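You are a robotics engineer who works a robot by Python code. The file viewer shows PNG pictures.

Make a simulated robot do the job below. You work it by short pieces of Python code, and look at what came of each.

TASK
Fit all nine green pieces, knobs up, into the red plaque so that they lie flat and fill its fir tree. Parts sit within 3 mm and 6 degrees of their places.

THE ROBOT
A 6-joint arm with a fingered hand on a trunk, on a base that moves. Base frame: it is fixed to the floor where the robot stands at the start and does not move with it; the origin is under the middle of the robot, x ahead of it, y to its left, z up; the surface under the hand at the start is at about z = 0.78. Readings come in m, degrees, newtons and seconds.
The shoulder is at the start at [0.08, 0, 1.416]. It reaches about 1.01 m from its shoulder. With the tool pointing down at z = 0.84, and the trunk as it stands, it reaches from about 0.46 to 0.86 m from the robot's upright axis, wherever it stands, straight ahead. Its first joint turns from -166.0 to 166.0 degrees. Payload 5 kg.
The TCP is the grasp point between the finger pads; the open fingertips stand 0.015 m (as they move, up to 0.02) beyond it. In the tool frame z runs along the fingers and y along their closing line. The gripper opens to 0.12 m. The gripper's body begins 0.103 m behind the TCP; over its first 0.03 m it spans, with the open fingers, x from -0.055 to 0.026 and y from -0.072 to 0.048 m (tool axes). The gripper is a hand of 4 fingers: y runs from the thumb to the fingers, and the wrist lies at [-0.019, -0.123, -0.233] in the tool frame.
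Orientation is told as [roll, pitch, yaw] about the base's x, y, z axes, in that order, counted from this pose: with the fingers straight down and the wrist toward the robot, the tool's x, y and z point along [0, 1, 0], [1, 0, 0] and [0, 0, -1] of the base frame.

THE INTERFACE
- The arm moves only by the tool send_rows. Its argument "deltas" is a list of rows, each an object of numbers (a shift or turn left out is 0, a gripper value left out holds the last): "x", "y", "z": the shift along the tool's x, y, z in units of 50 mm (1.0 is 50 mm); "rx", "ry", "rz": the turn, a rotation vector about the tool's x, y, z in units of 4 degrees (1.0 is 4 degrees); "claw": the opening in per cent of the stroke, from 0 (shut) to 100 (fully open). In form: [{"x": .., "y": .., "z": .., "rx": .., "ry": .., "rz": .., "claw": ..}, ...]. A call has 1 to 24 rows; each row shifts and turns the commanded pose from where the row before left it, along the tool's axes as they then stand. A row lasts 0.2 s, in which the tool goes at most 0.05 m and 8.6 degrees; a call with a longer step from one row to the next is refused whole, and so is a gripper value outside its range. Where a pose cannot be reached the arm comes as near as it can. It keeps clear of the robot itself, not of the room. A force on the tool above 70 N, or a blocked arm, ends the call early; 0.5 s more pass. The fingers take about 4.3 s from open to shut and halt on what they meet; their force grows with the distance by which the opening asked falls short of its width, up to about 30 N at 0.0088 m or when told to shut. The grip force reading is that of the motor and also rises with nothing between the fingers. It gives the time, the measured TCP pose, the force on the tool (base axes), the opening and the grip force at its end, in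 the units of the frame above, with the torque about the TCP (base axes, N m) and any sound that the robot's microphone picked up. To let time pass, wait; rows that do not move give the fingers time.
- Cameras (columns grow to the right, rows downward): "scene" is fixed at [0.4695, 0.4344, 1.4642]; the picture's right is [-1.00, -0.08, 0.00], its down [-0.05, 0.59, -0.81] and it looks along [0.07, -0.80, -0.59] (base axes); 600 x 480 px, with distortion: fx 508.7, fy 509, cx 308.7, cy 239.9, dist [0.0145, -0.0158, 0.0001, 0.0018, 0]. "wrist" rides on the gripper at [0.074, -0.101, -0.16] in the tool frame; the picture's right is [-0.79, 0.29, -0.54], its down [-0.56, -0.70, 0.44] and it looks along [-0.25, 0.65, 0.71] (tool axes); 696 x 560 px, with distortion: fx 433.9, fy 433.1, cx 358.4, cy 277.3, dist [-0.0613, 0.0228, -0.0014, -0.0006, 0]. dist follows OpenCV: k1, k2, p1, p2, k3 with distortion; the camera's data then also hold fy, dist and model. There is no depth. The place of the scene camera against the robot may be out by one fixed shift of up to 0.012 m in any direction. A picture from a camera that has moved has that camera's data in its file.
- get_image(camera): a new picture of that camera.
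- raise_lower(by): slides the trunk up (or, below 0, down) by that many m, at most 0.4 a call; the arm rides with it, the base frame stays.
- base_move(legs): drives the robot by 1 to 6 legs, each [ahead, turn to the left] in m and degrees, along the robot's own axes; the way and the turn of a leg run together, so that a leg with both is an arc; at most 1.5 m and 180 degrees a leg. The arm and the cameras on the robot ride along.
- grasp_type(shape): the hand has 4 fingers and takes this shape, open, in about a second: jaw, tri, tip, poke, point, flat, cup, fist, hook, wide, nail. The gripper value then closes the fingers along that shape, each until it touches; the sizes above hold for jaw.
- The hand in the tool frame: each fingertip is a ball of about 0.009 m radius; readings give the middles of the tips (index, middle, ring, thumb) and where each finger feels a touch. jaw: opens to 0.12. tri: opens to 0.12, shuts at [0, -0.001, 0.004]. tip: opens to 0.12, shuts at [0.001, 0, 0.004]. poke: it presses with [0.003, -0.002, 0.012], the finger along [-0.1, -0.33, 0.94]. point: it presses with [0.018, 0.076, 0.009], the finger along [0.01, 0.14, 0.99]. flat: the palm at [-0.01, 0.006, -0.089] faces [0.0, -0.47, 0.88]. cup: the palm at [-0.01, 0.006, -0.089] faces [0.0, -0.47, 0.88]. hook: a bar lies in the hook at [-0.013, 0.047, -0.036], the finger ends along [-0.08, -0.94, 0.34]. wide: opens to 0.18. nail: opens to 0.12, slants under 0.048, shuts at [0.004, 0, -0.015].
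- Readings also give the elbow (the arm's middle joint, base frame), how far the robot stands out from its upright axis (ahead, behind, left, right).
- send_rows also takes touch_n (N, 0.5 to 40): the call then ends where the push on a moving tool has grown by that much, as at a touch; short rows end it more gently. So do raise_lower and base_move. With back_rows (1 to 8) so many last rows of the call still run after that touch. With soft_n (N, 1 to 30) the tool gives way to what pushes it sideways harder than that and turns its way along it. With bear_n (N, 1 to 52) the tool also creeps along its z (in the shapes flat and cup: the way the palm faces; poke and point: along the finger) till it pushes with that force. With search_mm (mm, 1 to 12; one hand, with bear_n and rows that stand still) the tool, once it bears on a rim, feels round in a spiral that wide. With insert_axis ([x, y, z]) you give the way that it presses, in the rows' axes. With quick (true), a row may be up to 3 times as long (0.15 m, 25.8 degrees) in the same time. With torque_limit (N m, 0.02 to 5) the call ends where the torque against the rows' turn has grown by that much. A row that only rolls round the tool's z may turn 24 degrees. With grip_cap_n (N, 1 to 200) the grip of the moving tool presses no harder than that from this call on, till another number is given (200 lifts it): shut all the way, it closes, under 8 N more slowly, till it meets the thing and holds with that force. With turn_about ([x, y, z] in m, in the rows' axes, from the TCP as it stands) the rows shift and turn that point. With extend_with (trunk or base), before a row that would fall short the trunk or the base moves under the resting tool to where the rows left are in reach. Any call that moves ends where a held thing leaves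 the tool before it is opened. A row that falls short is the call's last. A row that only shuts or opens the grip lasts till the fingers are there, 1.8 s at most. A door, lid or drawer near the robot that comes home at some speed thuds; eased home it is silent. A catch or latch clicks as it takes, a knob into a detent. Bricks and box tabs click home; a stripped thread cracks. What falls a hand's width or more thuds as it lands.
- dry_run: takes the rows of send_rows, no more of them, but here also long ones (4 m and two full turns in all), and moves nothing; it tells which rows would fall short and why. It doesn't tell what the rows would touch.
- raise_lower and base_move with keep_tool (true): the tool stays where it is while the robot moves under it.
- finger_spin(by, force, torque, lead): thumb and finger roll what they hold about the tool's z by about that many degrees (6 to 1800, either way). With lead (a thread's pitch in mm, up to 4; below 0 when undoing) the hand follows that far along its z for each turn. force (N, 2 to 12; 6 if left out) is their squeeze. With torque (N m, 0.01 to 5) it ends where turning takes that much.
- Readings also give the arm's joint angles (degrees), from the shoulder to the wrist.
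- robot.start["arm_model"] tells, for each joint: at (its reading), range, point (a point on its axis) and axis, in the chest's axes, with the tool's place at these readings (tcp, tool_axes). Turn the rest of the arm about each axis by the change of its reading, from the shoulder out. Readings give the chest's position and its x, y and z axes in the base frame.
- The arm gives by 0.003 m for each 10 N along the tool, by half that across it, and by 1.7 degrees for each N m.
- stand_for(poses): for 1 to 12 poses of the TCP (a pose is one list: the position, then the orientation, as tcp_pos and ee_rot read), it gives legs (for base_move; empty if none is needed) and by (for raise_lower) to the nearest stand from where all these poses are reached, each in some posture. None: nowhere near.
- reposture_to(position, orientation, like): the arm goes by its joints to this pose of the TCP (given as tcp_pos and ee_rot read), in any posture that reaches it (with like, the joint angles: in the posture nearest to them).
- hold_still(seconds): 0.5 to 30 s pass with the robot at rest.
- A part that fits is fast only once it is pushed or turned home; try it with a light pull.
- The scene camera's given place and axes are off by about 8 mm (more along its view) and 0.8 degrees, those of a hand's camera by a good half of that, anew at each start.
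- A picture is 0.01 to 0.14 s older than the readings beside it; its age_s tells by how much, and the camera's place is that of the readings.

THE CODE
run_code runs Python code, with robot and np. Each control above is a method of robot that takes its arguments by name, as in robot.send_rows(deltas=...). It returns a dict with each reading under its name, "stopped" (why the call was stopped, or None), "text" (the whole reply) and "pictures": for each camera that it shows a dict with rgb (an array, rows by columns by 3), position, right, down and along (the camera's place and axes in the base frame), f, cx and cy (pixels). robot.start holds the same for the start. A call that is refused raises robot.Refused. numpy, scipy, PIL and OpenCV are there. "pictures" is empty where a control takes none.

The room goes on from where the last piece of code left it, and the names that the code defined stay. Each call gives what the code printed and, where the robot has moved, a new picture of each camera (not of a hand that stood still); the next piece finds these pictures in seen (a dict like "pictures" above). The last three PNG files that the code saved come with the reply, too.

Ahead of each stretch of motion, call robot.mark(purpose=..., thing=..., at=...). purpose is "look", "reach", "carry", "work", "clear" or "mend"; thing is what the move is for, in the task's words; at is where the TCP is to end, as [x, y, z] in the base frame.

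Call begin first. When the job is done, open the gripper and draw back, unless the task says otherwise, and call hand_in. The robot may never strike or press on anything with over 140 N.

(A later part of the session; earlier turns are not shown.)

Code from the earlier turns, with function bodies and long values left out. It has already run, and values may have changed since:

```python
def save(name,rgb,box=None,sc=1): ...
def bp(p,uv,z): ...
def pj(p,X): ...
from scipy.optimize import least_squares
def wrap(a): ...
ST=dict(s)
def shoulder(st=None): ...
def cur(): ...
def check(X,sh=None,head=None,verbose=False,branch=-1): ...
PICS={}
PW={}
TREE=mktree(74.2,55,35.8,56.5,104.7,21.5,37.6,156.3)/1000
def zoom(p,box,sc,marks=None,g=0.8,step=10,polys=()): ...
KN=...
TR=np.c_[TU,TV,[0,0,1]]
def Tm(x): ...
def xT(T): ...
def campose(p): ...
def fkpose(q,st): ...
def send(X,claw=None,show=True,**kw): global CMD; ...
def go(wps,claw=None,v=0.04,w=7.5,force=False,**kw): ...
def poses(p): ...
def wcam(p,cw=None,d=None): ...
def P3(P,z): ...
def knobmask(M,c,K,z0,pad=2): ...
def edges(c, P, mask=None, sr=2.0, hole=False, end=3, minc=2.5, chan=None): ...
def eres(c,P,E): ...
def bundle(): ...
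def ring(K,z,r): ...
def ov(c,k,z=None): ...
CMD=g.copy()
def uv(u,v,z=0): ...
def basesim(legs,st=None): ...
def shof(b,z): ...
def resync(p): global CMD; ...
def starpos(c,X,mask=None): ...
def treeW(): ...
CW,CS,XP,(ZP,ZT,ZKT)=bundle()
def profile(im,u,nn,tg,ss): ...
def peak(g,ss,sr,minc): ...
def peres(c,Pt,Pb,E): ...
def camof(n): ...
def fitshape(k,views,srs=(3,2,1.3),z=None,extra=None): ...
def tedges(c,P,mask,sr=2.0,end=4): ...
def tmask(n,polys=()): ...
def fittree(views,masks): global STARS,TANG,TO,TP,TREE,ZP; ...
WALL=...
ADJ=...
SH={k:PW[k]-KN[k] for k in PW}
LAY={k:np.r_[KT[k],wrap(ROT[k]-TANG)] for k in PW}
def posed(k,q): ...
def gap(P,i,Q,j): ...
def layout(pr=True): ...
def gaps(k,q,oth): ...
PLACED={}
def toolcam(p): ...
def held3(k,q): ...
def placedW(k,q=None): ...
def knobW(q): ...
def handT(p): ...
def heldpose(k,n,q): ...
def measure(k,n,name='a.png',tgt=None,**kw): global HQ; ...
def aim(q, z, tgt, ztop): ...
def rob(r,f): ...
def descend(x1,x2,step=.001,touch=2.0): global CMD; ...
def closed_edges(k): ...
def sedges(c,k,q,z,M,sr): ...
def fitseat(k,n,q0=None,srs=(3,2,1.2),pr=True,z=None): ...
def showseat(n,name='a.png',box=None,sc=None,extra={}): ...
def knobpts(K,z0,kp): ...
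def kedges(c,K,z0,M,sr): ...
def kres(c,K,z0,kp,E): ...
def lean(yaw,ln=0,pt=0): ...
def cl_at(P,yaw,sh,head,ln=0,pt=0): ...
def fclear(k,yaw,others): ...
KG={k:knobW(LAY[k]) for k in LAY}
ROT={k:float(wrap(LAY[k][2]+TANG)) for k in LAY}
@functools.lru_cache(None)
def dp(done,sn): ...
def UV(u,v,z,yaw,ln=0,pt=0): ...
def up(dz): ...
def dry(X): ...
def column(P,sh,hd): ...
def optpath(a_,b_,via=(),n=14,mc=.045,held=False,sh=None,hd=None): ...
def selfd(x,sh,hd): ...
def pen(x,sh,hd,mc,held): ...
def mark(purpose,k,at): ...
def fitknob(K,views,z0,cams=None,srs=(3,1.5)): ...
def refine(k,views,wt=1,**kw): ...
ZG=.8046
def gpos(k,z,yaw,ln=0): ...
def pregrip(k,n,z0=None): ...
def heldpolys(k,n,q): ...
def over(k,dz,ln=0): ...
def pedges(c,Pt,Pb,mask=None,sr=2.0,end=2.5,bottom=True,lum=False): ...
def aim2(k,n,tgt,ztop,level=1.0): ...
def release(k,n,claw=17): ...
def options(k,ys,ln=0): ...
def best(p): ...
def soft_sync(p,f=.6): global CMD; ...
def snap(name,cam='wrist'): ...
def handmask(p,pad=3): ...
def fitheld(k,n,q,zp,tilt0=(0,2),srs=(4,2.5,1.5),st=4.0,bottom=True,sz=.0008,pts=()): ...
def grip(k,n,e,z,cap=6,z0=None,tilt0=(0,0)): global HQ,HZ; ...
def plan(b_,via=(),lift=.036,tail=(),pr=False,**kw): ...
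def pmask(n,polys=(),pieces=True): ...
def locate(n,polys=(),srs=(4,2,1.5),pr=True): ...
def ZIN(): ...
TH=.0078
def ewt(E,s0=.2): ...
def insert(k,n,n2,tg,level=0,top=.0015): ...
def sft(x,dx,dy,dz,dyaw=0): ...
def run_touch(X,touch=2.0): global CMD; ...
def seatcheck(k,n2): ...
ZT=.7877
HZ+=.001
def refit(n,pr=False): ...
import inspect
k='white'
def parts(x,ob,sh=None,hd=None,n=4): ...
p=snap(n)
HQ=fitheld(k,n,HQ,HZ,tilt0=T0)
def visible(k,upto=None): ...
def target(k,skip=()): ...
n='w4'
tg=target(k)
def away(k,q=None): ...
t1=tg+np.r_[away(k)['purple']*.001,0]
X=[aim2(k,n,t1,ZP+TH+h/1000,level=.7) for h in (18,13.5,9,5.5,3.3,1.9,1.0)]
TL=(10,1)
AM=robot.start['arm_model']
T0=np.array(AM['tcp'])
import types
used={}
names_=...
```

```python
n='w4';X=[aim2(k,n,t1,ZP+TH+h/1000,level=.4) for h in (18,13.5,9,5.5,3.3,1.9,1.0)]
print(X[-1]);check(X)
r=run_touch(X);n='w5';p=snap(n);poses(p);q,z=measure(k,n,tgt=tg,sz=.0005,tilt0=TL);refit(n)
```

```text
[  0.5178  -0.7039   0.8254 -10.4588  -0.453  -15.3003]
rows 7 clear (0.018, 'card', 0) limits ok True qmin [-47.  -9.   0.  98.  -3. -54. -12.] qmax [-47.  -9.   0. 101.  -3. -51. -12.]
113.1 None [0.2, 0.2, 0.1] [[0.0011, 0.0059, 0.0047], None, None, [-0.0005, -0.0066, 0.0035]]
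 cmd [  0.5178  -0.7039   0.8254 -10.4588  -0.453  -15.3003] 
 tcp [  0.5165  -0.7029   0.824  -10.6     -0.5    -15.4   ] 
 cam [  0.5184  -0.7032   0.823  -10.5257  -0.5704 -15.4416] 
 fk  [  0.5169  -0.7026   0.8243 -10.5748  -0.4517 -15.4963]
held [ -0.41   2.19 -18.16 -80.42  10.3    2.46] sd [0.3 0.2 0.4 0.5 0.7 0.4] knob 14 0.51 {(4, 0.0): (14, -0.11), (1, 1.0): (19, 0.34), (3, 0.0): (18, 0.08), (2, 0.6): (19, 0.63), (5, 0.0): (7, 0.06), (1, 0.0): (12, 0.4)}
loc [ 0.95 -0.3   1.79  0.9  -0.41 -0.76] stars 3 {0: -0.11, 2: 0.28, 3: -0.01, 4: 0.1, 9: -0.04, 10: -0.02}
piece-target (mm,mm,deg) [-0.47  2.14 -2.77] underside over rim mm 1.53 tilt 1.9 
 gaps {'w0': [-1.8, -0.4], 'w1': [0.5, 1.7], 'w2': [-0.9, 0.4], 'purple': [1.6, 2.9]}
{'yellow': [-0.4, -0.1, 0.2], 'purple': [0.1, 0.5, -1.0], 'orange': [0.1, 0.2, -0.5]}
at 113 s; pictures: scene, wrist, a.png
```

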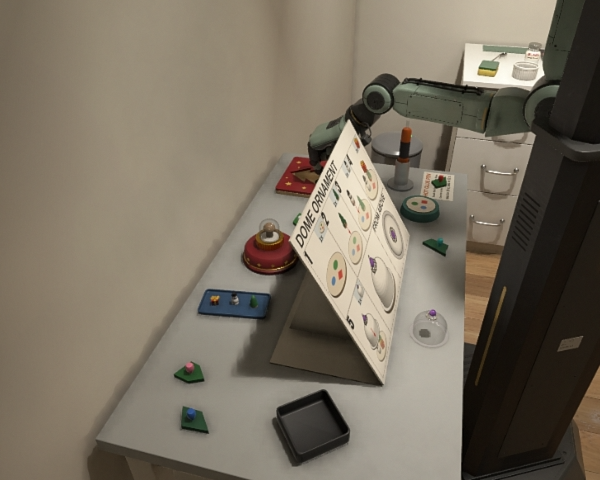

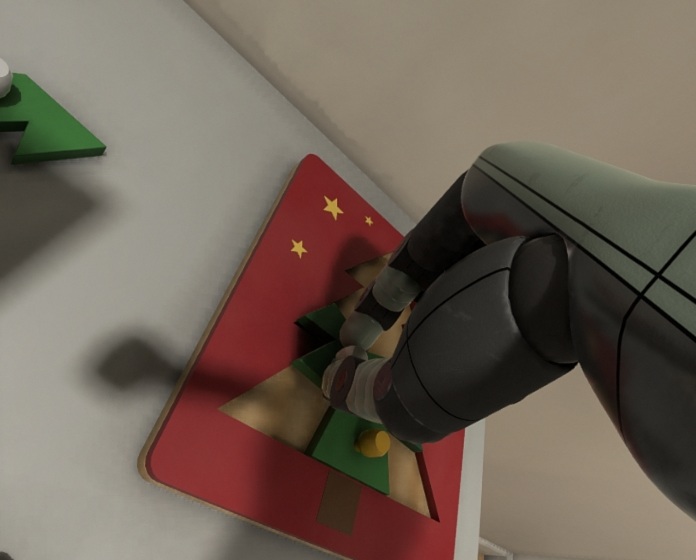

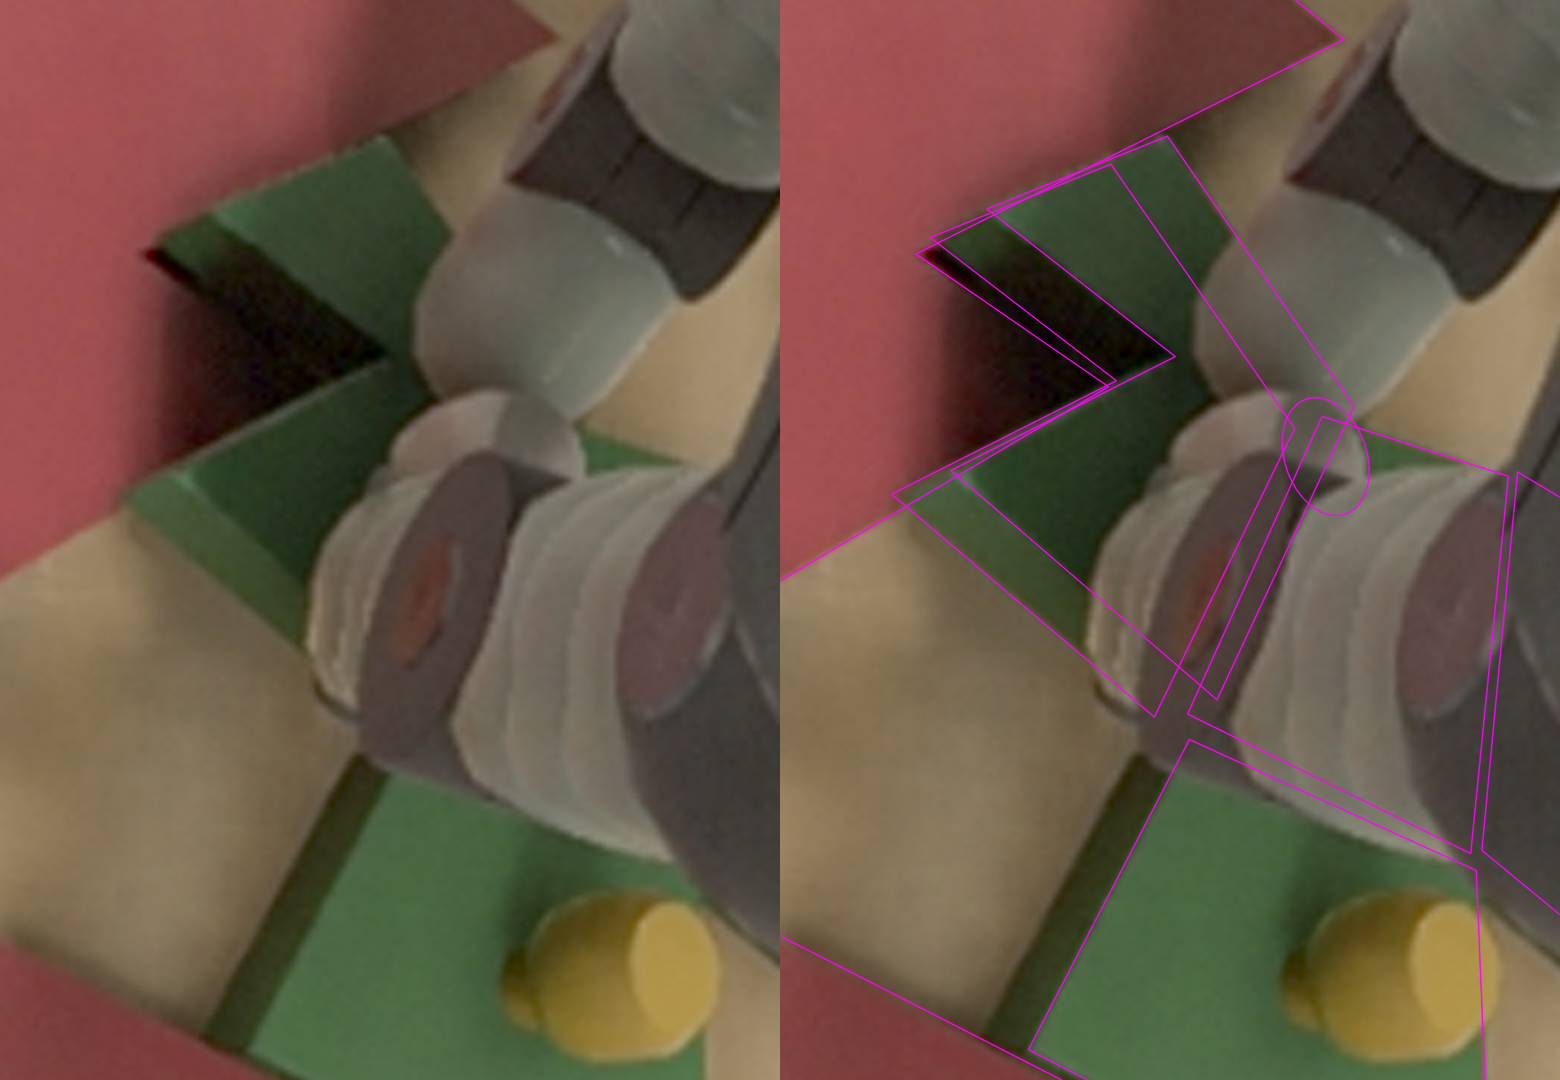

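```python
src=inspect.getsource(pedges).replace("(.6,'sil',.4)","(NARROW,'sil',.6)");NARROW=.15;exec(src);SRC_pedges=src
H_={}
for n_ in ('w3','w4','w5'): H_[n_]=fitheld(k,n_,HQ,HZ,tilt0=TL,sz=.0005,st=2)
save('a.png',np.vstack([np.hstack([zoom(PICS[n_],(285,295,370,395),8,None,.5,0,polys=heldpolys(k,n_,H_[n_]) if o else []) for n_ in ('w4','w5')]) for o in (0,1)]))
```

```text
held [  0.03   1.89 -18.3  -79.55  11.08  -0.77] sd [0.3 0.2 0.4 0.4 0.7 0.3] knob 14 0.37 {(4, 0.0): (15, -0.02), (2, 0.15): (20, -0.66), (3, 1.0): (18, 0.08), (1, 1.0): (19, 0.32), (3, 0.0): (18, -0.11), (5, 0.0): (7, 0.04), (1, 0.0): (13, 0.11)}
held [ -0.13   2.02 -18.45 -77.84  10.74   1.3 ] sd [0.3 0.2 0.4 0.5 0.7 0.4] knob 14 0.25 {(4, 0.0): (14, -0.07), (2, 0.15): (17, 0.69), (3, 1.0): (18, 0.07), (1, 1.0): (17, 0.37), (3, 0.0): (18, 0.08), (5, 0.0): (7, 0.15), (1, 0.0): (13, 0.76)}
held [ -0.37   2.22 -18.17 -80.1   10.49   2.32] sd [0.3 0.2 0.4 0.5 0.6 0.3] knob 14 0.51 {(4, 0.0): (14, -0.04), (2, 0.15): (17, 0.44), (1, 1.0): (19, 0.34), (3, 0.0): (18, 0.09), (5, 0.0): (7, 0.08), (1, 0.0): (12, 0.46)}
at 113 s; pictures: a.png
```

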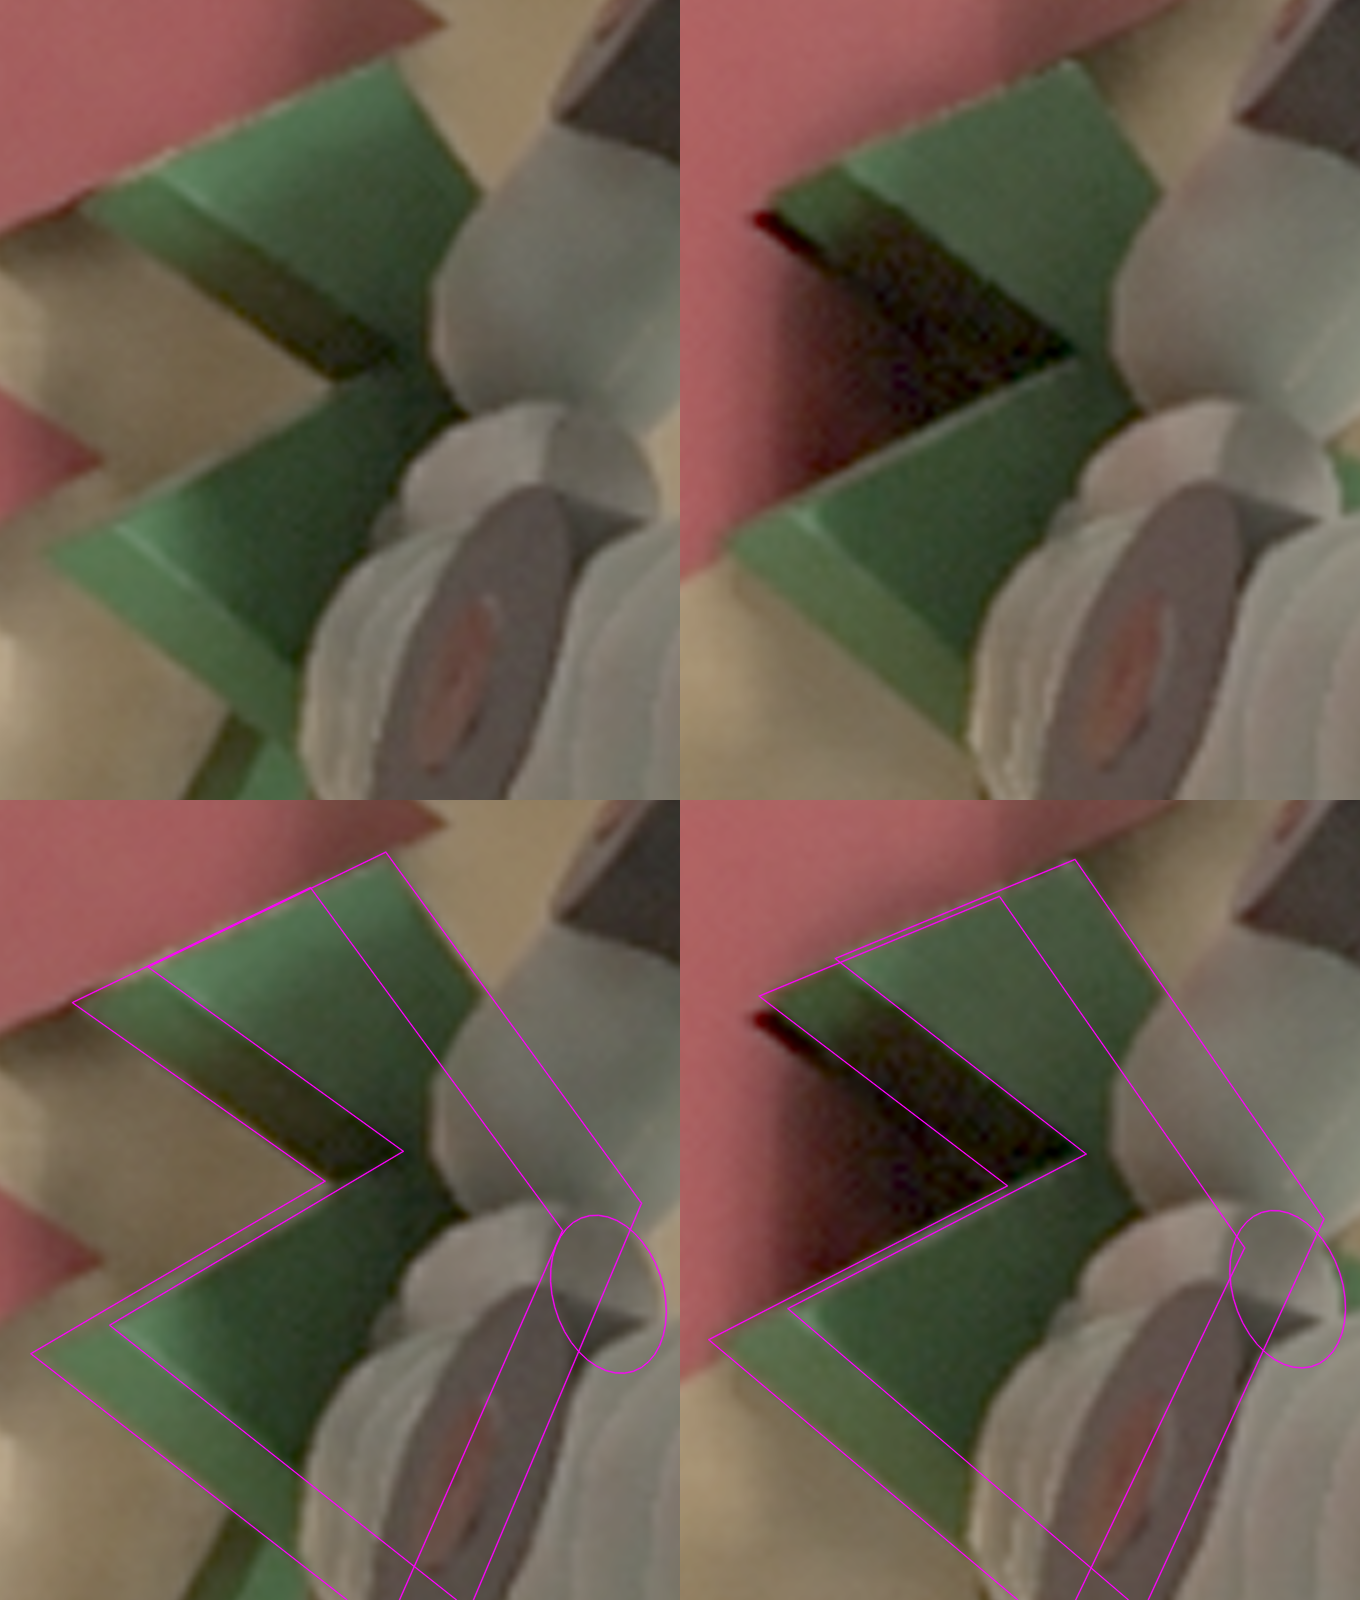

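```python
HQ=H_['w5'].copy();HQ[3]=-79.7;n='w5'
xa=aim2(k,n,tg,ZP+TH+.0008,0);xb=aim2(k,n,tg,ZIN()-.0015,0);print(xa-CMD)
X=[CMD+(xa-CMD)*[.5,.5,1,.5,.5,.5],xa]+[xa+(xb-xa)*i/8 for i in range(1,9)]
def seatcheck(k,n2,**kw):
    p=snap(n2);locate(n2,heldpolys(k,n2,HQ)[:2]);qq,zz,_=heldpose(k,n2,HQ);print('top over seated height mm',round((zz-ZIN())*1000,1))
    for l in PLACED:
        if l!=k: print(l,((fitseat(l,n2,pr=False)-LAY[l])*[1000,1000,1]).round(2),end=' ')
    print()
    if zz-ZIN()>.002: return measure(k,n2,bottom=False,**kw)[0]
    q=fitseat(k,n2,qq);showseat(n2,extra={k:q});return q
r=run_touch(X);q=seatcheck(k,'w6',tilt0=TL)
```

```text
[-0.     -0.0022 -0.0007 -0.      0.      2.0265]
115.4 None [0.0, 0.4, 0.9] [[0.001, 0.0068, 0.0049], None, None, [0.0, -0.006, 0.0031]]
loc [ 0.18  0.07  1.67  0.35 -0.45 -0.34] stars 3 {0: -0.02, 2: -0.08, 3: 0.07, 4: 0.75, 9: -0.03, 10: 0.0}
top over seated height mm -0.7
yellow [-0.39 -0.08  0.12] purple [-0.42  0.35 -0.95] orange [ 0.09  0.24 -0.13] 
seat white [ 0.22 -0.71 -1.53] sd [0.1  0.12 0.35] {1: (11, 0.3), 2: (18, -0.12), 3: (18, -0.15), 4: (3, 0.04), 5: (6, -0.02)} 
     {'w0': [0.7, 1.4], 'w1': [1.2, 1.8], 'w2': [1.2, 1.9], 'purple': [-0.6, -0.2]}
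at 115 s; pictures: scene, wrist, a.png
```

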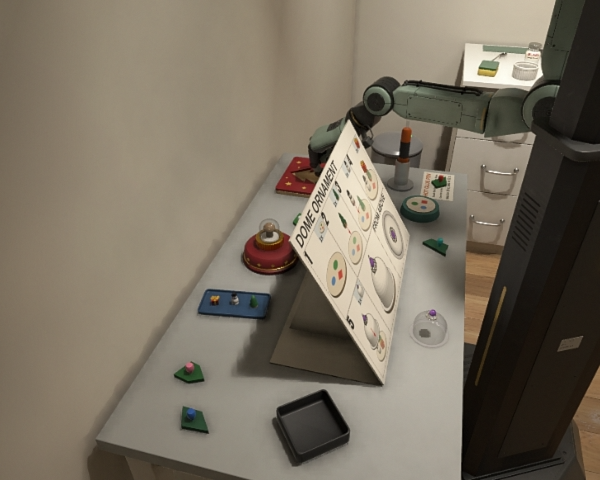

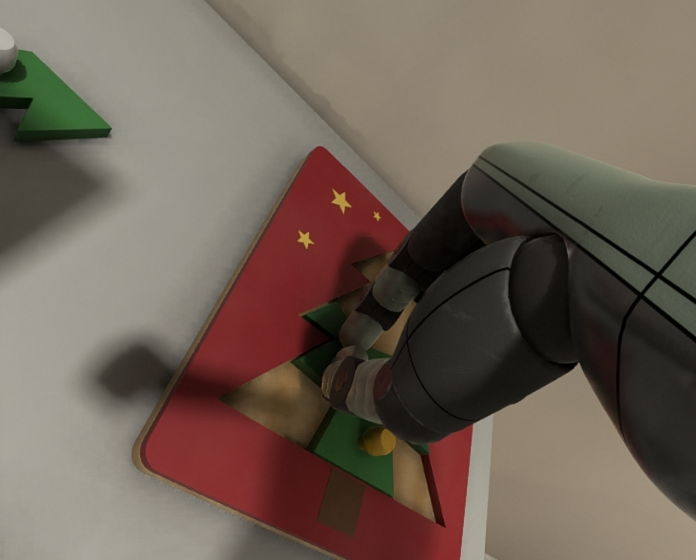

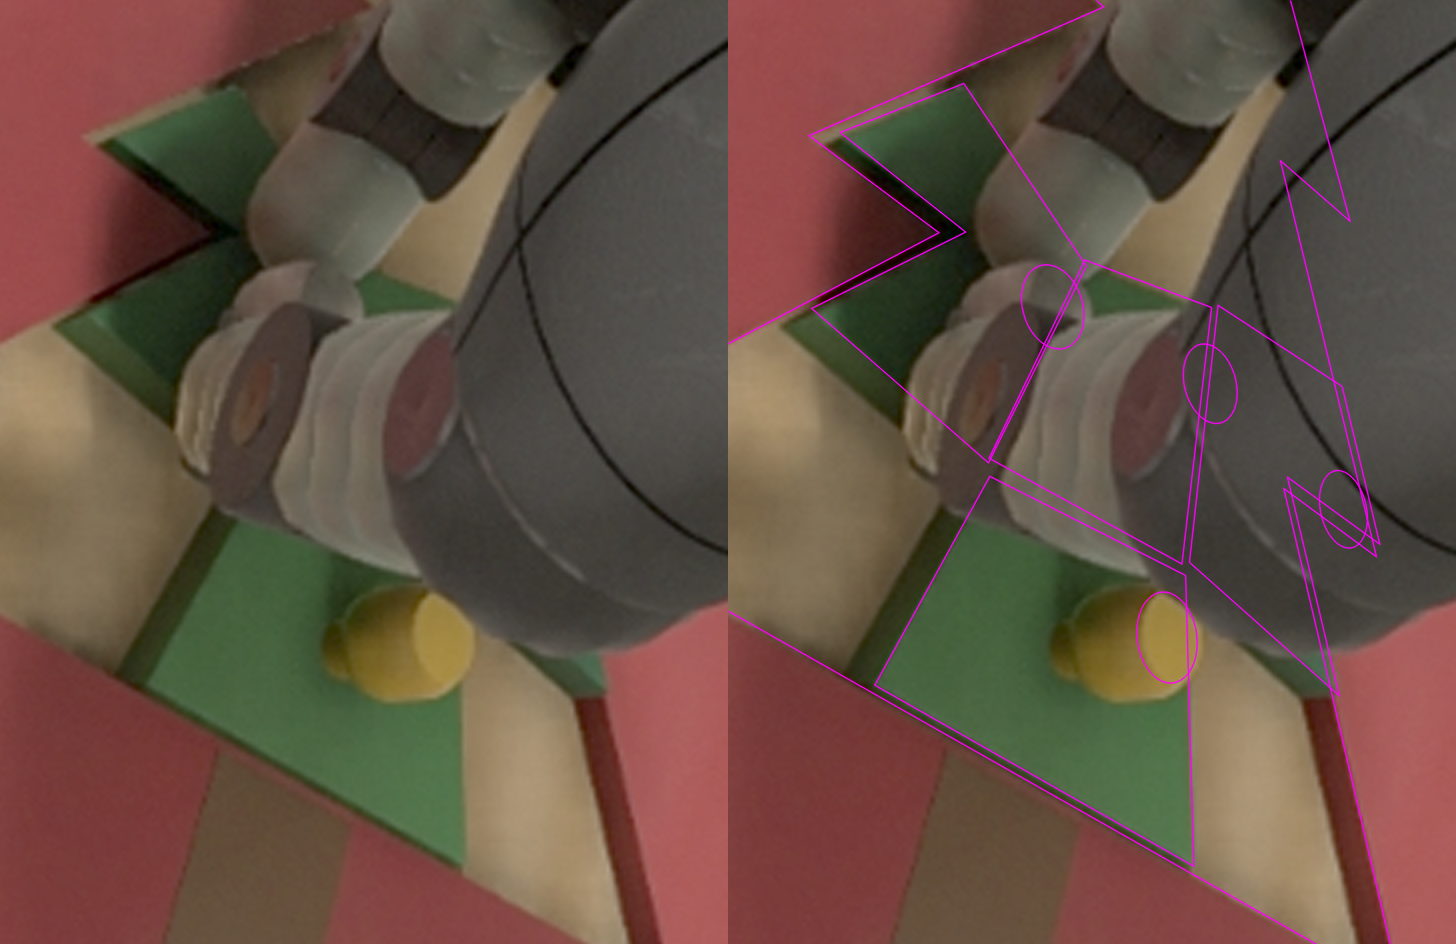

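```python
PLACED[k]=q
r=send([sft(CMD,-.15,.5,.2,.8),sft(CMD,-.3,.9,.2,1.5)])
release(k,'w7',claw=17);refit('w7');showseat('w7')
```

```text
t 116.1 | stopped None | tcp_pos [0.5176, -0.7067, 0.8151] | ee_rot [-10.7, -0.5, -11.8] | contact_force [-0.5, 0.4, 0.5] | width 0.0116 | gripper_force 5.8 {'touch': [[0.0018, 0.0073, 0.0053], None, None, [0.0001, -0.0059, 0.0028]], "joints allow a turn about the tool's z of": [170.0, -160.0]}
t 117.6 | stopped None | tcp_pos [0.5176, -0.7065, 0.8147] | ee_rot [-10.6, -0.5, -11.8] | contact_force [0.0, -0.8, 0.4] | width 0.0217 | gripper_force 0.0 {'mean force': [-0.05, 0.02, 0.29], "joints allow a turn about the tool's z of": [170.0, -160.0]}
loc [ 0.31 -0.37  1.9   0.67 -0.13 -0.6 ] stars 3 {0: -0.03, 2: -0.17, 3: -0.0, 4: 0.08, 9: -0.02, 10: -0.02}
seat white [ 0.68 -0.69  2.11] sd [0.14 0.12 0.42] {1: (5, 0.73), 2: (17, 0.18), 3: (18, -0.18), 4: (6, -0.47), 5: (6, -0.15)} 
     {'w0': [1.7, 0.6], 'w1': [1.4, 0.6], 'w2': [1.3, 0.5], 'purple': [0.9, -0.8]}
{'yellow': [-0.4, -0.0, 0.1], 'purple': [-0.5, 0.3, -0.3], 'orange': [-0.1, 0.3, 0.3], 'white': [0.7, -0.7, 2.1]}
at 118 s; pictures: scene, wrist, a.png
```

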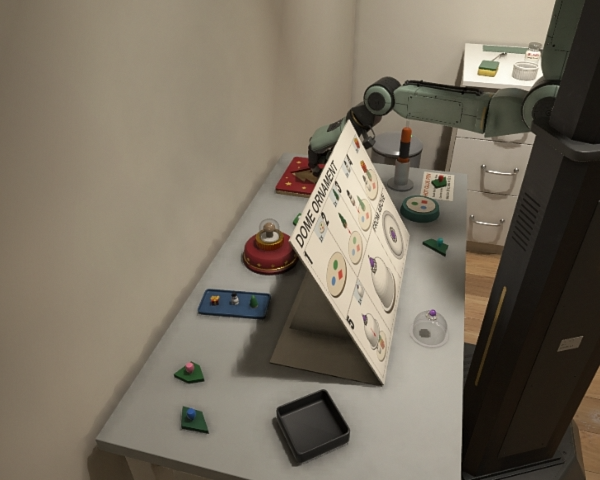

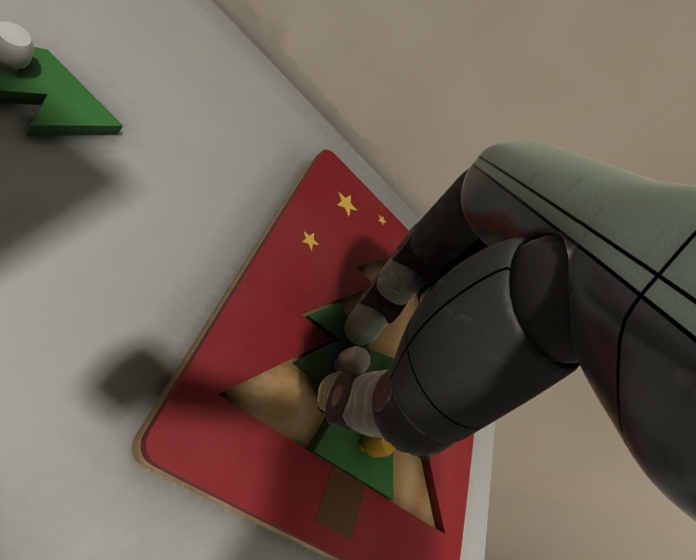

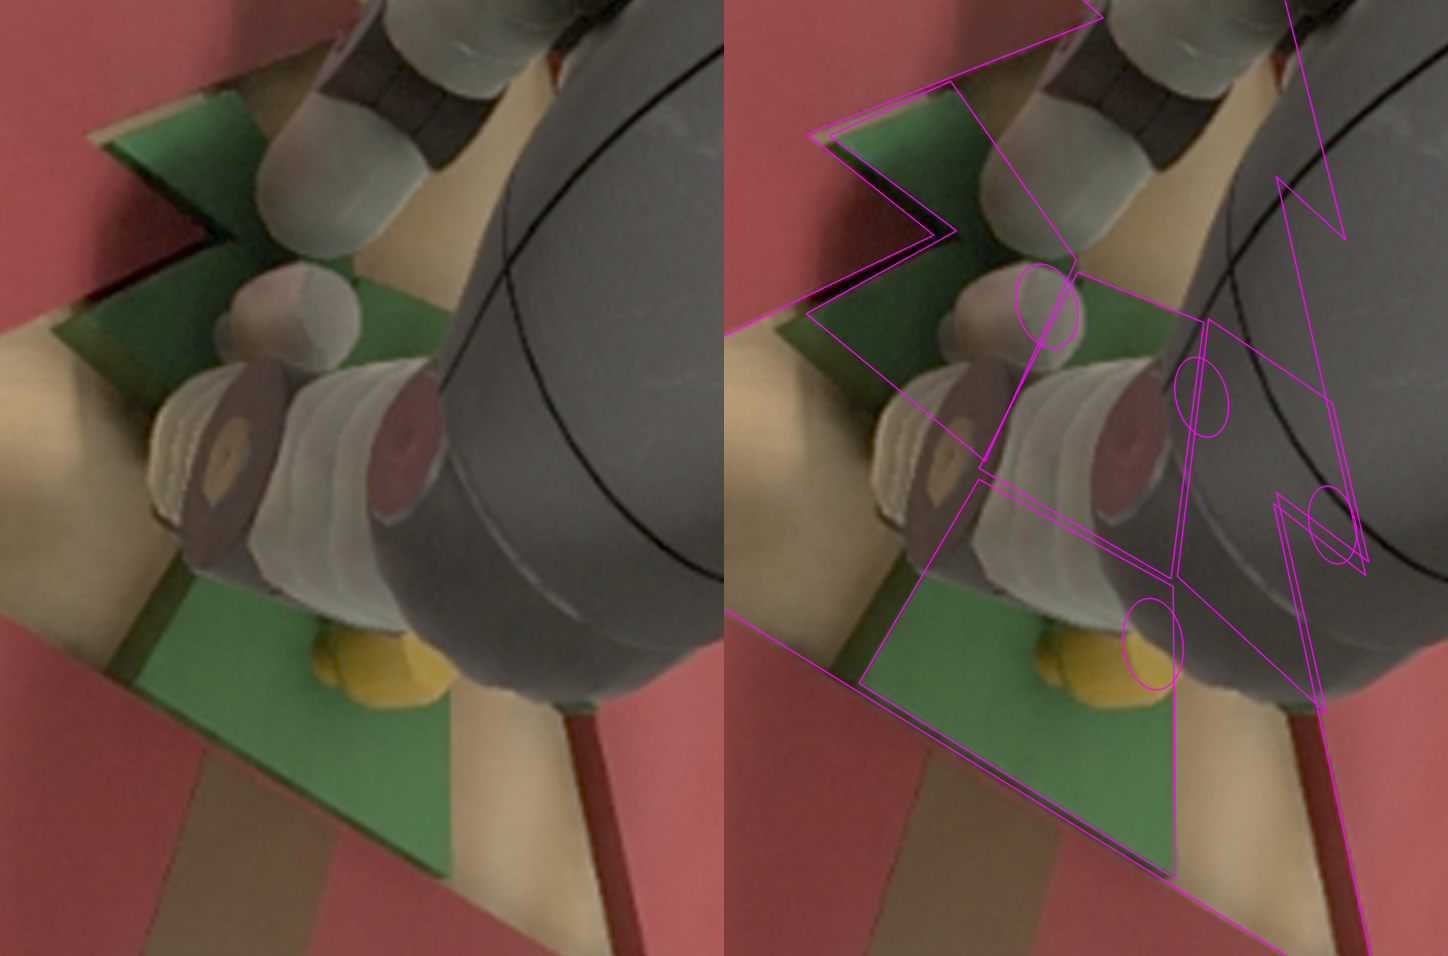

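```python
PLACED['white']=LAY['white']+[.0005,-.0005,.5]
shR,hdR=shoulder();print(shR,shR@TR,hdR)
stands={'R':(shR,hdR),'Rup':(shR+[0,0,.053],hdR),'C':(uv(.335,-.285,1.56),-10),'R2':(uv(.30,-.47,1.56),-50),'R3':(uv(.30,-.47,1.46),-50)}
def search(k,sts,lns=(-20,-15,-10,-5,0,5,10,15,20),others=None,top=6,step=5):
    others=PLACED if others is None else others;out=[]
    for sn in sts:
        sh,hd=stands[sn]
        for ln in lns:
            for y_ in range(-180,180,step):
                fc=fclear(k,y_,others)
                if fc<.001: continue
                b=cl_at(np.r_[KG[k],.814],y_,sh,hd,ln)
                if b[0]<-.02: continue
                a=cl_at(np.r_[KN[k],.8046],y_-ROT[k],sh,hd,ln)
                out.append((round(min(a[0],b[0]),3),sn,ln,'place',y_,round(b[0],3),b[1],'pick',round(float(wrap(y_-ROT[k]))),round(a[0],3),a[1],'fing',round(fc*1000,1)))
    for o in sorted(out,reverse=True)[:top]: print(o)
for sn in stands: search('grey',[sn],top=4)
```

```text
[ 0.116  -0.5138  1.507 ] [ 0.2034 -0.4858  1.507 ] -72.2
(-0.003, 'R', 5, 'place', -85, 0.036, 'card', 'pick', -156, -0.003, 'card', 'fing', 20.0)
(-0.004, 'R', 0, 'place', -90, 0.025, 'card', 'pick', -161, -0.004, 'wall', 'fing', 20.0)
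(-0.005, 'R', 0, 'place', -80, 0.036, 'card', 'pick', -151, -0.005, 'wall', 'fing', np.float64(19.0))
(-0.005, 'R', 0, 'place', -85, 0.03, 'card', 'pick', -156, -0.005, 'wall', 'fing', 20.0)
(0.009, 'Rup', -15, 'place', -30, 0.062, 'card', 'pick', -101, 0.009, 'wall', 'fing', np.float64(4.5))
(0.008, 'Rup', 5, 'place', -65, 0.065, 'card', 'pick', -136, 0.008, 'card', 'fing', np.float64(13.1))
(0.007, 'Rup', 10, 'place', -70, 0.068, 'card', 'pick', -141, 0.007, 'card', 'fing', np.float64(15.0))
(0.007, 'Rup', 0, 'place', -60, 0.061, 'card', 'pick', -131, 0.007, 'wall', 'fing', np.float64(11.2))
(-0.014, 'C', -5, 'place', -70, -0.014, 'card', 'pick', -141, -0.014, 'card', 'fing', np.float64(15.0))
(-0.015, 'C', 5, 'place', -85, -0.015, 'card', 'pick', -156, -0.015, 'card', 'fing', 20.0)
(-0.016, 'C', 0, 'place', -80, -0.016, 'card', 'pick', -151, -0.014, 'card', 'fing', np.float64(19.0))
(-0.017, 'C', 10, 'place', -90, -0.014, 'card', 'pick', -161, -0.017, 'card', 'fing', 20.0)
(0.003, 'R2', 20, 'place', -105, 0.012, 'card', 'pick', -176, 0.003, 'prop', 'fing', 20.0)
(-0.0, 'R2', 20, 'place', -100, 0.02, 'card', 'pick', -171, -0.0, 'card', 'fing', 20.0)
(-0.002, 'R2', -5, 'place', 120, -0.002, 'wall', 'pick', 49, 0.004, 'card', 'fing', np.float64(10.4))
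(-0.004, 'R2', 5, 'place', -85, 0.032, 'card', 'pick', -156, -0.004, 'card', 'fing', 20.0)
(-0.008, 'R3', 20, 'place', 45, 0.037, 'wall', 'pick', -26, -0.008, 'card', 'fing', np.float64(15.5))
(-0.009, 'R3', 20, 'place', 50, 0.036, 'wall', 'pick', -21, -0.009, 'card', 'fing', np.float64(17.4))
(-0.009, 'R3', 15, 'place', 55, 0.042, 'wall', 'pick', -16, -0.009, 'card', 'fing', np.float64(19.4))
(-0.011, 'R3', 20, 'place', 55, 0.035, 'wall', 'pick', -16, -0.011, 'card', 'fing', np.float64(19.4))
at 118 s; pictures: none, as the robot has not moved
```

```python
k='grey'
for ln in (0,-5):
    print('ln',ln)
    print('pick',[(y_,round(c[0],3),c[1]) for y_ in range(40,125,5) for c in [cl_at(np.r_[KN[k],.8046],y_,shR,hdR,ln)]])
    print('place',[(y_,round(c[0],3),c[1],round(fclear(k,y_,PLACED)*1000)) for y_ in range(-10,110,10) for c in [cl_at(np.r_[KG[k],.814],y_,shR,hdR,ln)]])
for P_ in (uv(.65,-.46,.8046),uv(.63,-.49,.8046),uv(.61,-.495,.8046)):
    print(P_@TR,[(y_,round(c[0],3),c[1]) for y_ in range(20,150,10) for c in [cl_at(P_,y_,shR,hdR,0)]])
print(np.r_[KN[k],0]@TR,np.r_[KG[k],0]@TR)
c=camof('w7');print(bp(c,[[328,148],[135,455]],ZP)@TR)
search('red',['R','Rup'],top=8);search('teal',['R'],lns=(0,),others=list(PLACED)+['grey'],top=12)
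```

```text
ln 0
pick [(40, -0.008, 'card'), (45, 0.003, 'card'), (50, 0.015, 'card'), (55, 0.026, 'music'), (60, 0.026, 'music'), (65, 0.026, 'music'), (70, 0.027, 'music'), (75, 0.028, 'music'), (80, 0.03, 'music'), (85, 0.031, 'card'), (90, 0.028, 'card'), (95, 0.026, 'card'), (100, 0.025, 'card'), (105, 0.024, 'card'), (110, 0.021, 'wall'), (115, 0.013, 'wall'), (120, 0.006, 'wall')]
place [(-10, 0.041, 'glue', 7), (0, 0.038, 'glue', 6), (10, 0.04, 'glue', 6), (20, 0.042, 'glue', 8), (30, 0.046, 'glue', 10), (40, 0.055, 'glue', 14), (50, 0.06, 'wall', 17), (60, 0.065, 'wall', 20), (70, 0.067, 'wall', 20), (80, 0.057, 'wall', 20), (90, -1, 'ik', 20), (100, -1, 'ik', 17)]
ln -5
pick [(40, -0.018, 'card'), (45, -0.006, 'card'), (50, 0.006, 'card'), (55, 0.019, 'card'), (60, 0.025, 'music'), (65, 0.026, 'music'), (70, 0.027, 'music'), (75, 0.029, 'music'), (80, 0.031, 'music'), (85, 0.033, 'music'), (90, 0.033, 'card'), (95, 0.029, 'card'), (100, 0.027, 'card'), (105, 0.025, 'card'), (110, 0.024, 'card'), (115, 0.023, 'card'), (120, 0.02, 'card')]
place [(-10, 0.048, 'glue', 7), (0, 0.042, 'glue', 6), (10, 0.039, 'glue', 6), (20, 0.041, 'glue', 8), (30, 0.043, 'glue', 10), (40, 0.047, 'glue', 14), (50, 0.056, 'glue', 17), (60, 0.064, 'glue', 20), (70, 0.076, 'wall', 20), (80, 0.077, 'wall', 20), (90, 0.056, 'wall', 20), (100, -1, 'ik', 17)]
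[ 0.65   -0.46    0.8046] [(20, -0.02, 'card'), (30, 0.004, 'card'), (40, 0.027, 'card'), (50, 0.049, 'card'), (60, 0.06, 'music'), (70, 0.061, 'music'), (80, 0.059, 'card'), (90, 0.053, 'card'), (100, 0.046, 'wall'), (110, 0.028, 'wall'), (120, 0.012, 'wall'), (130, -0.001, 'wall'), (140, -0.01, 'wall')]
[ 0.63   -0.49    0.8046] [(20, 0.014, 'card'), (30, 0.036, 'card'), (40, 0.058, 'card'), (50, 0.066, 'glue'), (60, 0.07, 'glue'), (70, 0.074, 'glue'), (80, 0.079, 'prop'), (90, 0.075, 'card'), (100, 0.066, 'wall'), (110, 0.048, 'wall'), (120, 0.032, 'wall'), (130, 0.019, 'wall'), (140, 0.01, 'wall')]
[ 0.61   -0.495   0.8046] [(20, 0.028, 'card'), (30, 0.045, 'mush'), (40, 0.049, 'mush'), (50, 0.054, 'mush'), (60, 0.058, 'mush'), (70, 0.058, 'glue'), (80, 0.061, 'glue'), (90, 0.064, 'mush'), (100, 0.06, 'mush'), (110, 0.054, 'mush'), (120, 0.049, 'mush'), (130, 0.039, 'wall'), (140, 0.03, 'wall')]
[ 0.6565 -0.4244  0.    ] [ 0.6799 -0.6503  0.    ]
[[ 0.7576 -0.5482  0.7954]
 [ 0.5575 -0.5438  0.7954]]
(0.041, 'Rup', 0, 'place', -175, 0.041, 'wall', 'pick', -42, 0.048, 'glue', 'fing', np.float64(8.4))
(0.039, 'Rup', -5, 'place', -170, 0.039, 'wall', 'pick', -37, 0.039, 'glue', 'fing', np.float64(10.3))
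(0.038, 'Rup', 5, 'place', -180, 0.038, 'card', 'pick', -47, 0.058, 'glue', 'fing', np.float64(6.6))
(0.037, 'Rup', 0, 'place', -180, 0.037, 'wall', 'pick', -47, 0.05, 'glue', 'fing', np.float64(6.6))
(0.037, 'Rup', -5, 'place', -165, 0.043, 'wall', 'pick', -32, 0.037, 'glue', 'fing', np.float64(12.2))
(0.036, 'Rup', 0, 'place', -170, 0.036, 'card', 'pick', -37, 0.046, 'glue', 'fing', np.float64(10.3))
(0.036, 'Rup', -5, 'place', -175, 0.036, 'wall', 'pick', -42, 0.041, 'glue', 'fing', np.float64(8.4))
(0.035, 'R', 10, 'place', 115, 0.035, 'wall', 'pick', -112, 0.042, 'glue', 'fing', np.float64(2.3))
(0.039, 'R', 0, 'place', 75, 0.039, 'wall', 'pick', 80, 0.042, 'turn', 'fing', np.float64(8.6))
(0.039, 'R', 0, 'place', 70, 0.039, 'wall', 'pick', 75, 0.044, 'card', 'fing', np.float64(6.8))
(0.038, 'R', 0, 'place', 65, 0.038, 'wall', 'pick', 70, 0.042, 'card', 'fing', np.float64(4.9))
(0.036, 'R', 0, 'place', 60, 0.036, 'wall', 'pick', 65, 0.04, 'card', 'fing', np.float64(3.2))
(0.034, 'R', 0, 'place', 55, 0.034, 'wall', 'pick', 60, 0.037, 'card', 'fing', np.float64(1.5))
(0.031, 'R', 0, 'place', 10, 0.031, 'wall', 'pick', 15, 0.031, 'card', 'fing', np.float64(1.7))
(0.03, 'R', 0, 'place', 5, 0.033, 'wall', 'pick', 10, 0.03, 'card', 'fing', np.float64(3.3))
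(0.028, 'R', 0, 'place', 80, 0.028, 'wall', 'pick', 85, 0.04, 'turn', 'fing', np.float64(10.5))
(0.028, 'R', 0, 'place', 0, 0.036, 'wall', 'pick', 5, 0.028, 'card', 'fing', np.float64(5.1))
(0.027, 'R', 0, 'place', -5, 0.038, 'wall', 'pick', 0, 0.027, 'card', 'fing', np.float64(7.0))
(-1, 'R', 0, 'place', -10, 0.04, 'wall', 'pick', -5, -1, 'ik', 'fing', np.float64(8.9))
(-1, 'R', 0, 'place', -15, 0.039, 'wall', 'pick', -10, -1, 'ik', 'fing', np.float64(10.8))
at 118 s; pictures: none, as the robot has not moved
```

```python
k='grey';YW=60
X=plan(gpos(k,.85,YW),tail=[gpos(k,.835,YW)],pr=True)
mark('reach',k,gpos(k,ZG,YW));r=send(X,claw=[None,None,None,20])
p=snap('g1');soft_sync(p);poses(p)
K=fitknob(KN[k],['g1'],ZT);print((K-KN[k])*1000)
c=camof('g1');save('a.png',zoom(p,(220,290,400,460),5,None,.55,0,polys=[pj(c,P3(PW[k]+K-KN[k],ZT)),pj(c,ring(K,ZT+.018,.0047))]))
```

```text
rows 15 clear (0.025, 'card', 1) limits ok True qmin [-54.  -9.   0.  82.   1. -84. -81.] qmax [-40.   8.   0. 103.  36. -51. -19.]
every row is in reach
clr [25, 25, 25, 38, 54, 62, 65, 66, 66, 64, 61, 55, 44, 32, 33] cam 0.068
[[  0.632  -0.605   0.824 -10.459  -0.453 -11.774]
 [  0.632  -0.605   0.847 -10.459  -0.453 -11.774]
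 [  0.634  -0.597   0.856  -6.075   0.386  -1.494]
 [  0.64   -0.567   0.856  -2.841   0.924  12.529]
 [  0.647  -0.53    0.855  -1.151   0.653  26.841]
 [  0.652  -0.49    0.853  -0.223   0.005  41.214]
 [  0.656  -0.442   0.851   0.116  -0.316  55.619]
 [  0.658  -0.423   0.835   0.      0.     60.   ]]
t 121.1 | stopped None | tcp_pos [0.576, -0.531, 0.8339] | ee_rot [-0.1, 0.0, 59.9] | contact_force [0.2, 0.4, 0.4] | width 0.025 | gripper_force 0.0 {"joints allow a turn about the tool's z of": [230.0, -110.0]}
 cmd [ 0.575  -0.5312  0.8344 -0.0646  0.0101 59.9058] 
 tcp [ 0.576  -0.531   0.8339 -0.1     0.     59.9   ] 
 cam [ 0.5759 -0.5316  0.8339 -0.118  -0.0277 59.8446] 
 fk  [ 0.5743 -0.5311  0.8342 -0.1052  0.078  59.7842]
knob [ 0.5741 -0.5311] n [22] res 0.11
[1.3265 0.8141]
at 121 s; pictures: scene, wrist, a.png
```

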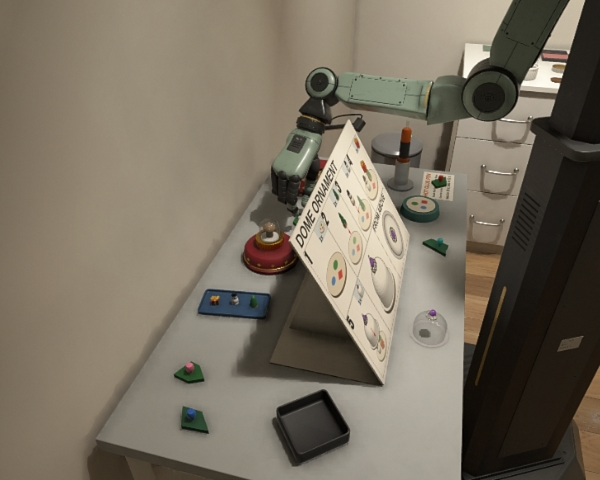

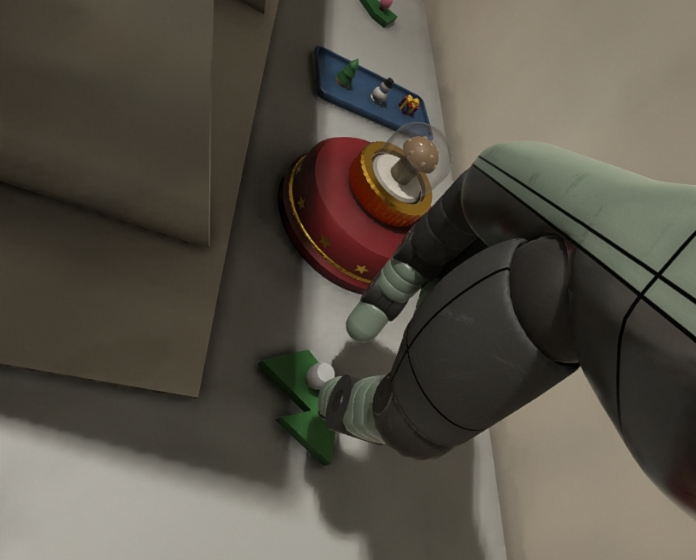

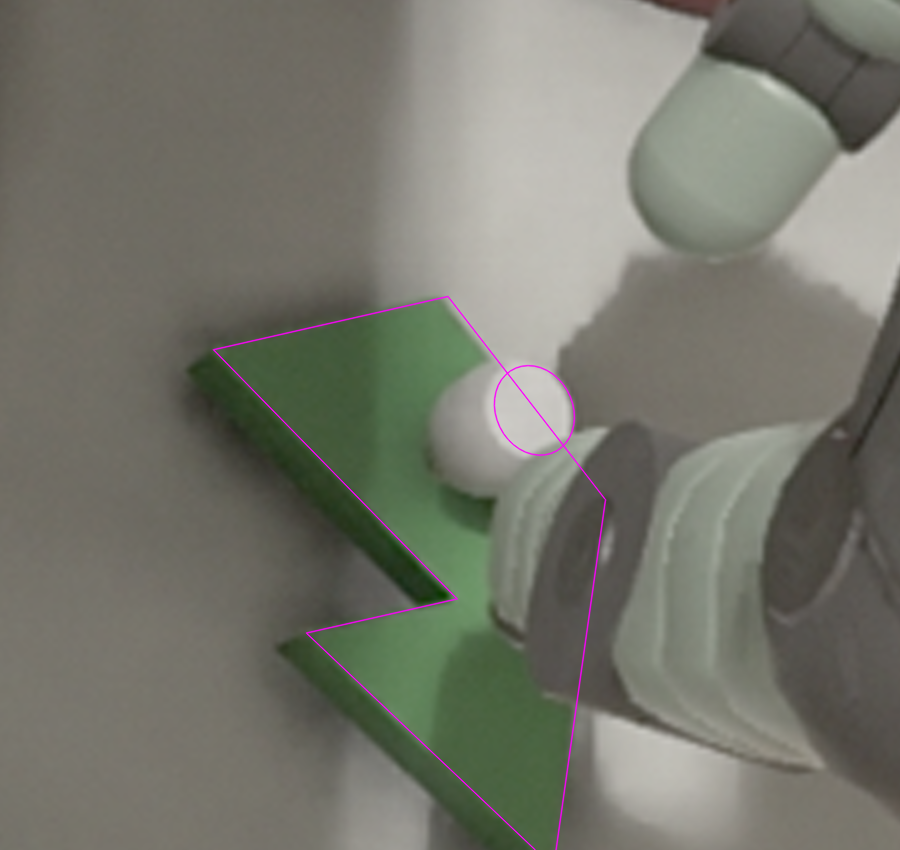

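```python
im2=refine('grey',['v1','y9','w4','w2','w1','g1']);print(np.round(SH[k]*1000,1).tolist())
go([gpos(k,ZG+.001,YW)],claw=18,v=.014);e,z=pregrip(k,'g2');poses(PICS['g2'])
```

```text
grey n [113, 85, 164, 239, 201, 181] rms [0.19, 0.14, 0.13, 0.18, 0.12, 0.19] off [[0.4, 0.0], [0.5, 0.3], [-0.3, -0.2], [-0.9, 0.1], [-0.5, -0.5], [0.6, 0.3]] 
   len [39.8 35.5 17.8 36.9 29.5 28.9] ang [126.   63.5  53.4 305.   60.  112.2]
knob [ 0.5741 -0.5311] n [22] res 0.11
wall gap, piece gap [0.8825 0.9976]
grey [ 0.091  -0.0152 81.4659] {'w5': [1.0, 0.9], 'w6': [1.1, 0.9], 'w7': [0.9, 0.8], 'pink': [0.4, 1.3], 'teal': [1.2, 0.9], 'orange': [0.9, 1.0]}
[[18.6, -4.9], [6.5, -42.9], [-18.9, -18.2], [-1.4, -15.3], [-27.1, 11.1], [1.4, 18.3]]
rows 5 clear (0.024, 'music', 4) limits ok True qmin [-55.   8.   0.  75.  36. -82. -84.] qmax [-54.   9.   0.  81.  37. -78. -81.]
t 122.3 | stopped None | tcp_pos [0.5765, -0.5296, 0.8048] | ee_rot [-0.1, 0.0, 59.9] | contact_force [0.4, -0.6, 0.1] | width 0.0189 | gripper_force 0.0 {"joints allow a turn about the tool's z of": [230.0, -110.0]}
knob [ 0.5731 -0.5309] n [21] res 0.25
knob off the pinch point (fwd,left) mm [-0.6  1. ] tcp z 0.8053 [[0.0012, 0.0199, 0.005], [0.0005, -0.0214, 0.0051]]
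 cmd [ 0.5758 -0.5302  0.8056  0.      0.     60.    ] 
 tcp [ 0.5765 -0.5296  0.8048 -0.1     0.     59.9   ] 
 cam [ 0.5758 -0.531   0.8053 -0.0521 -0.0878 59.7277] 
 fk  [ 0.5755 -0.5294  0.8056 -0.1205  0.0169 59.8496]
at 122 s; pictures: scene, wrist, a.png
```

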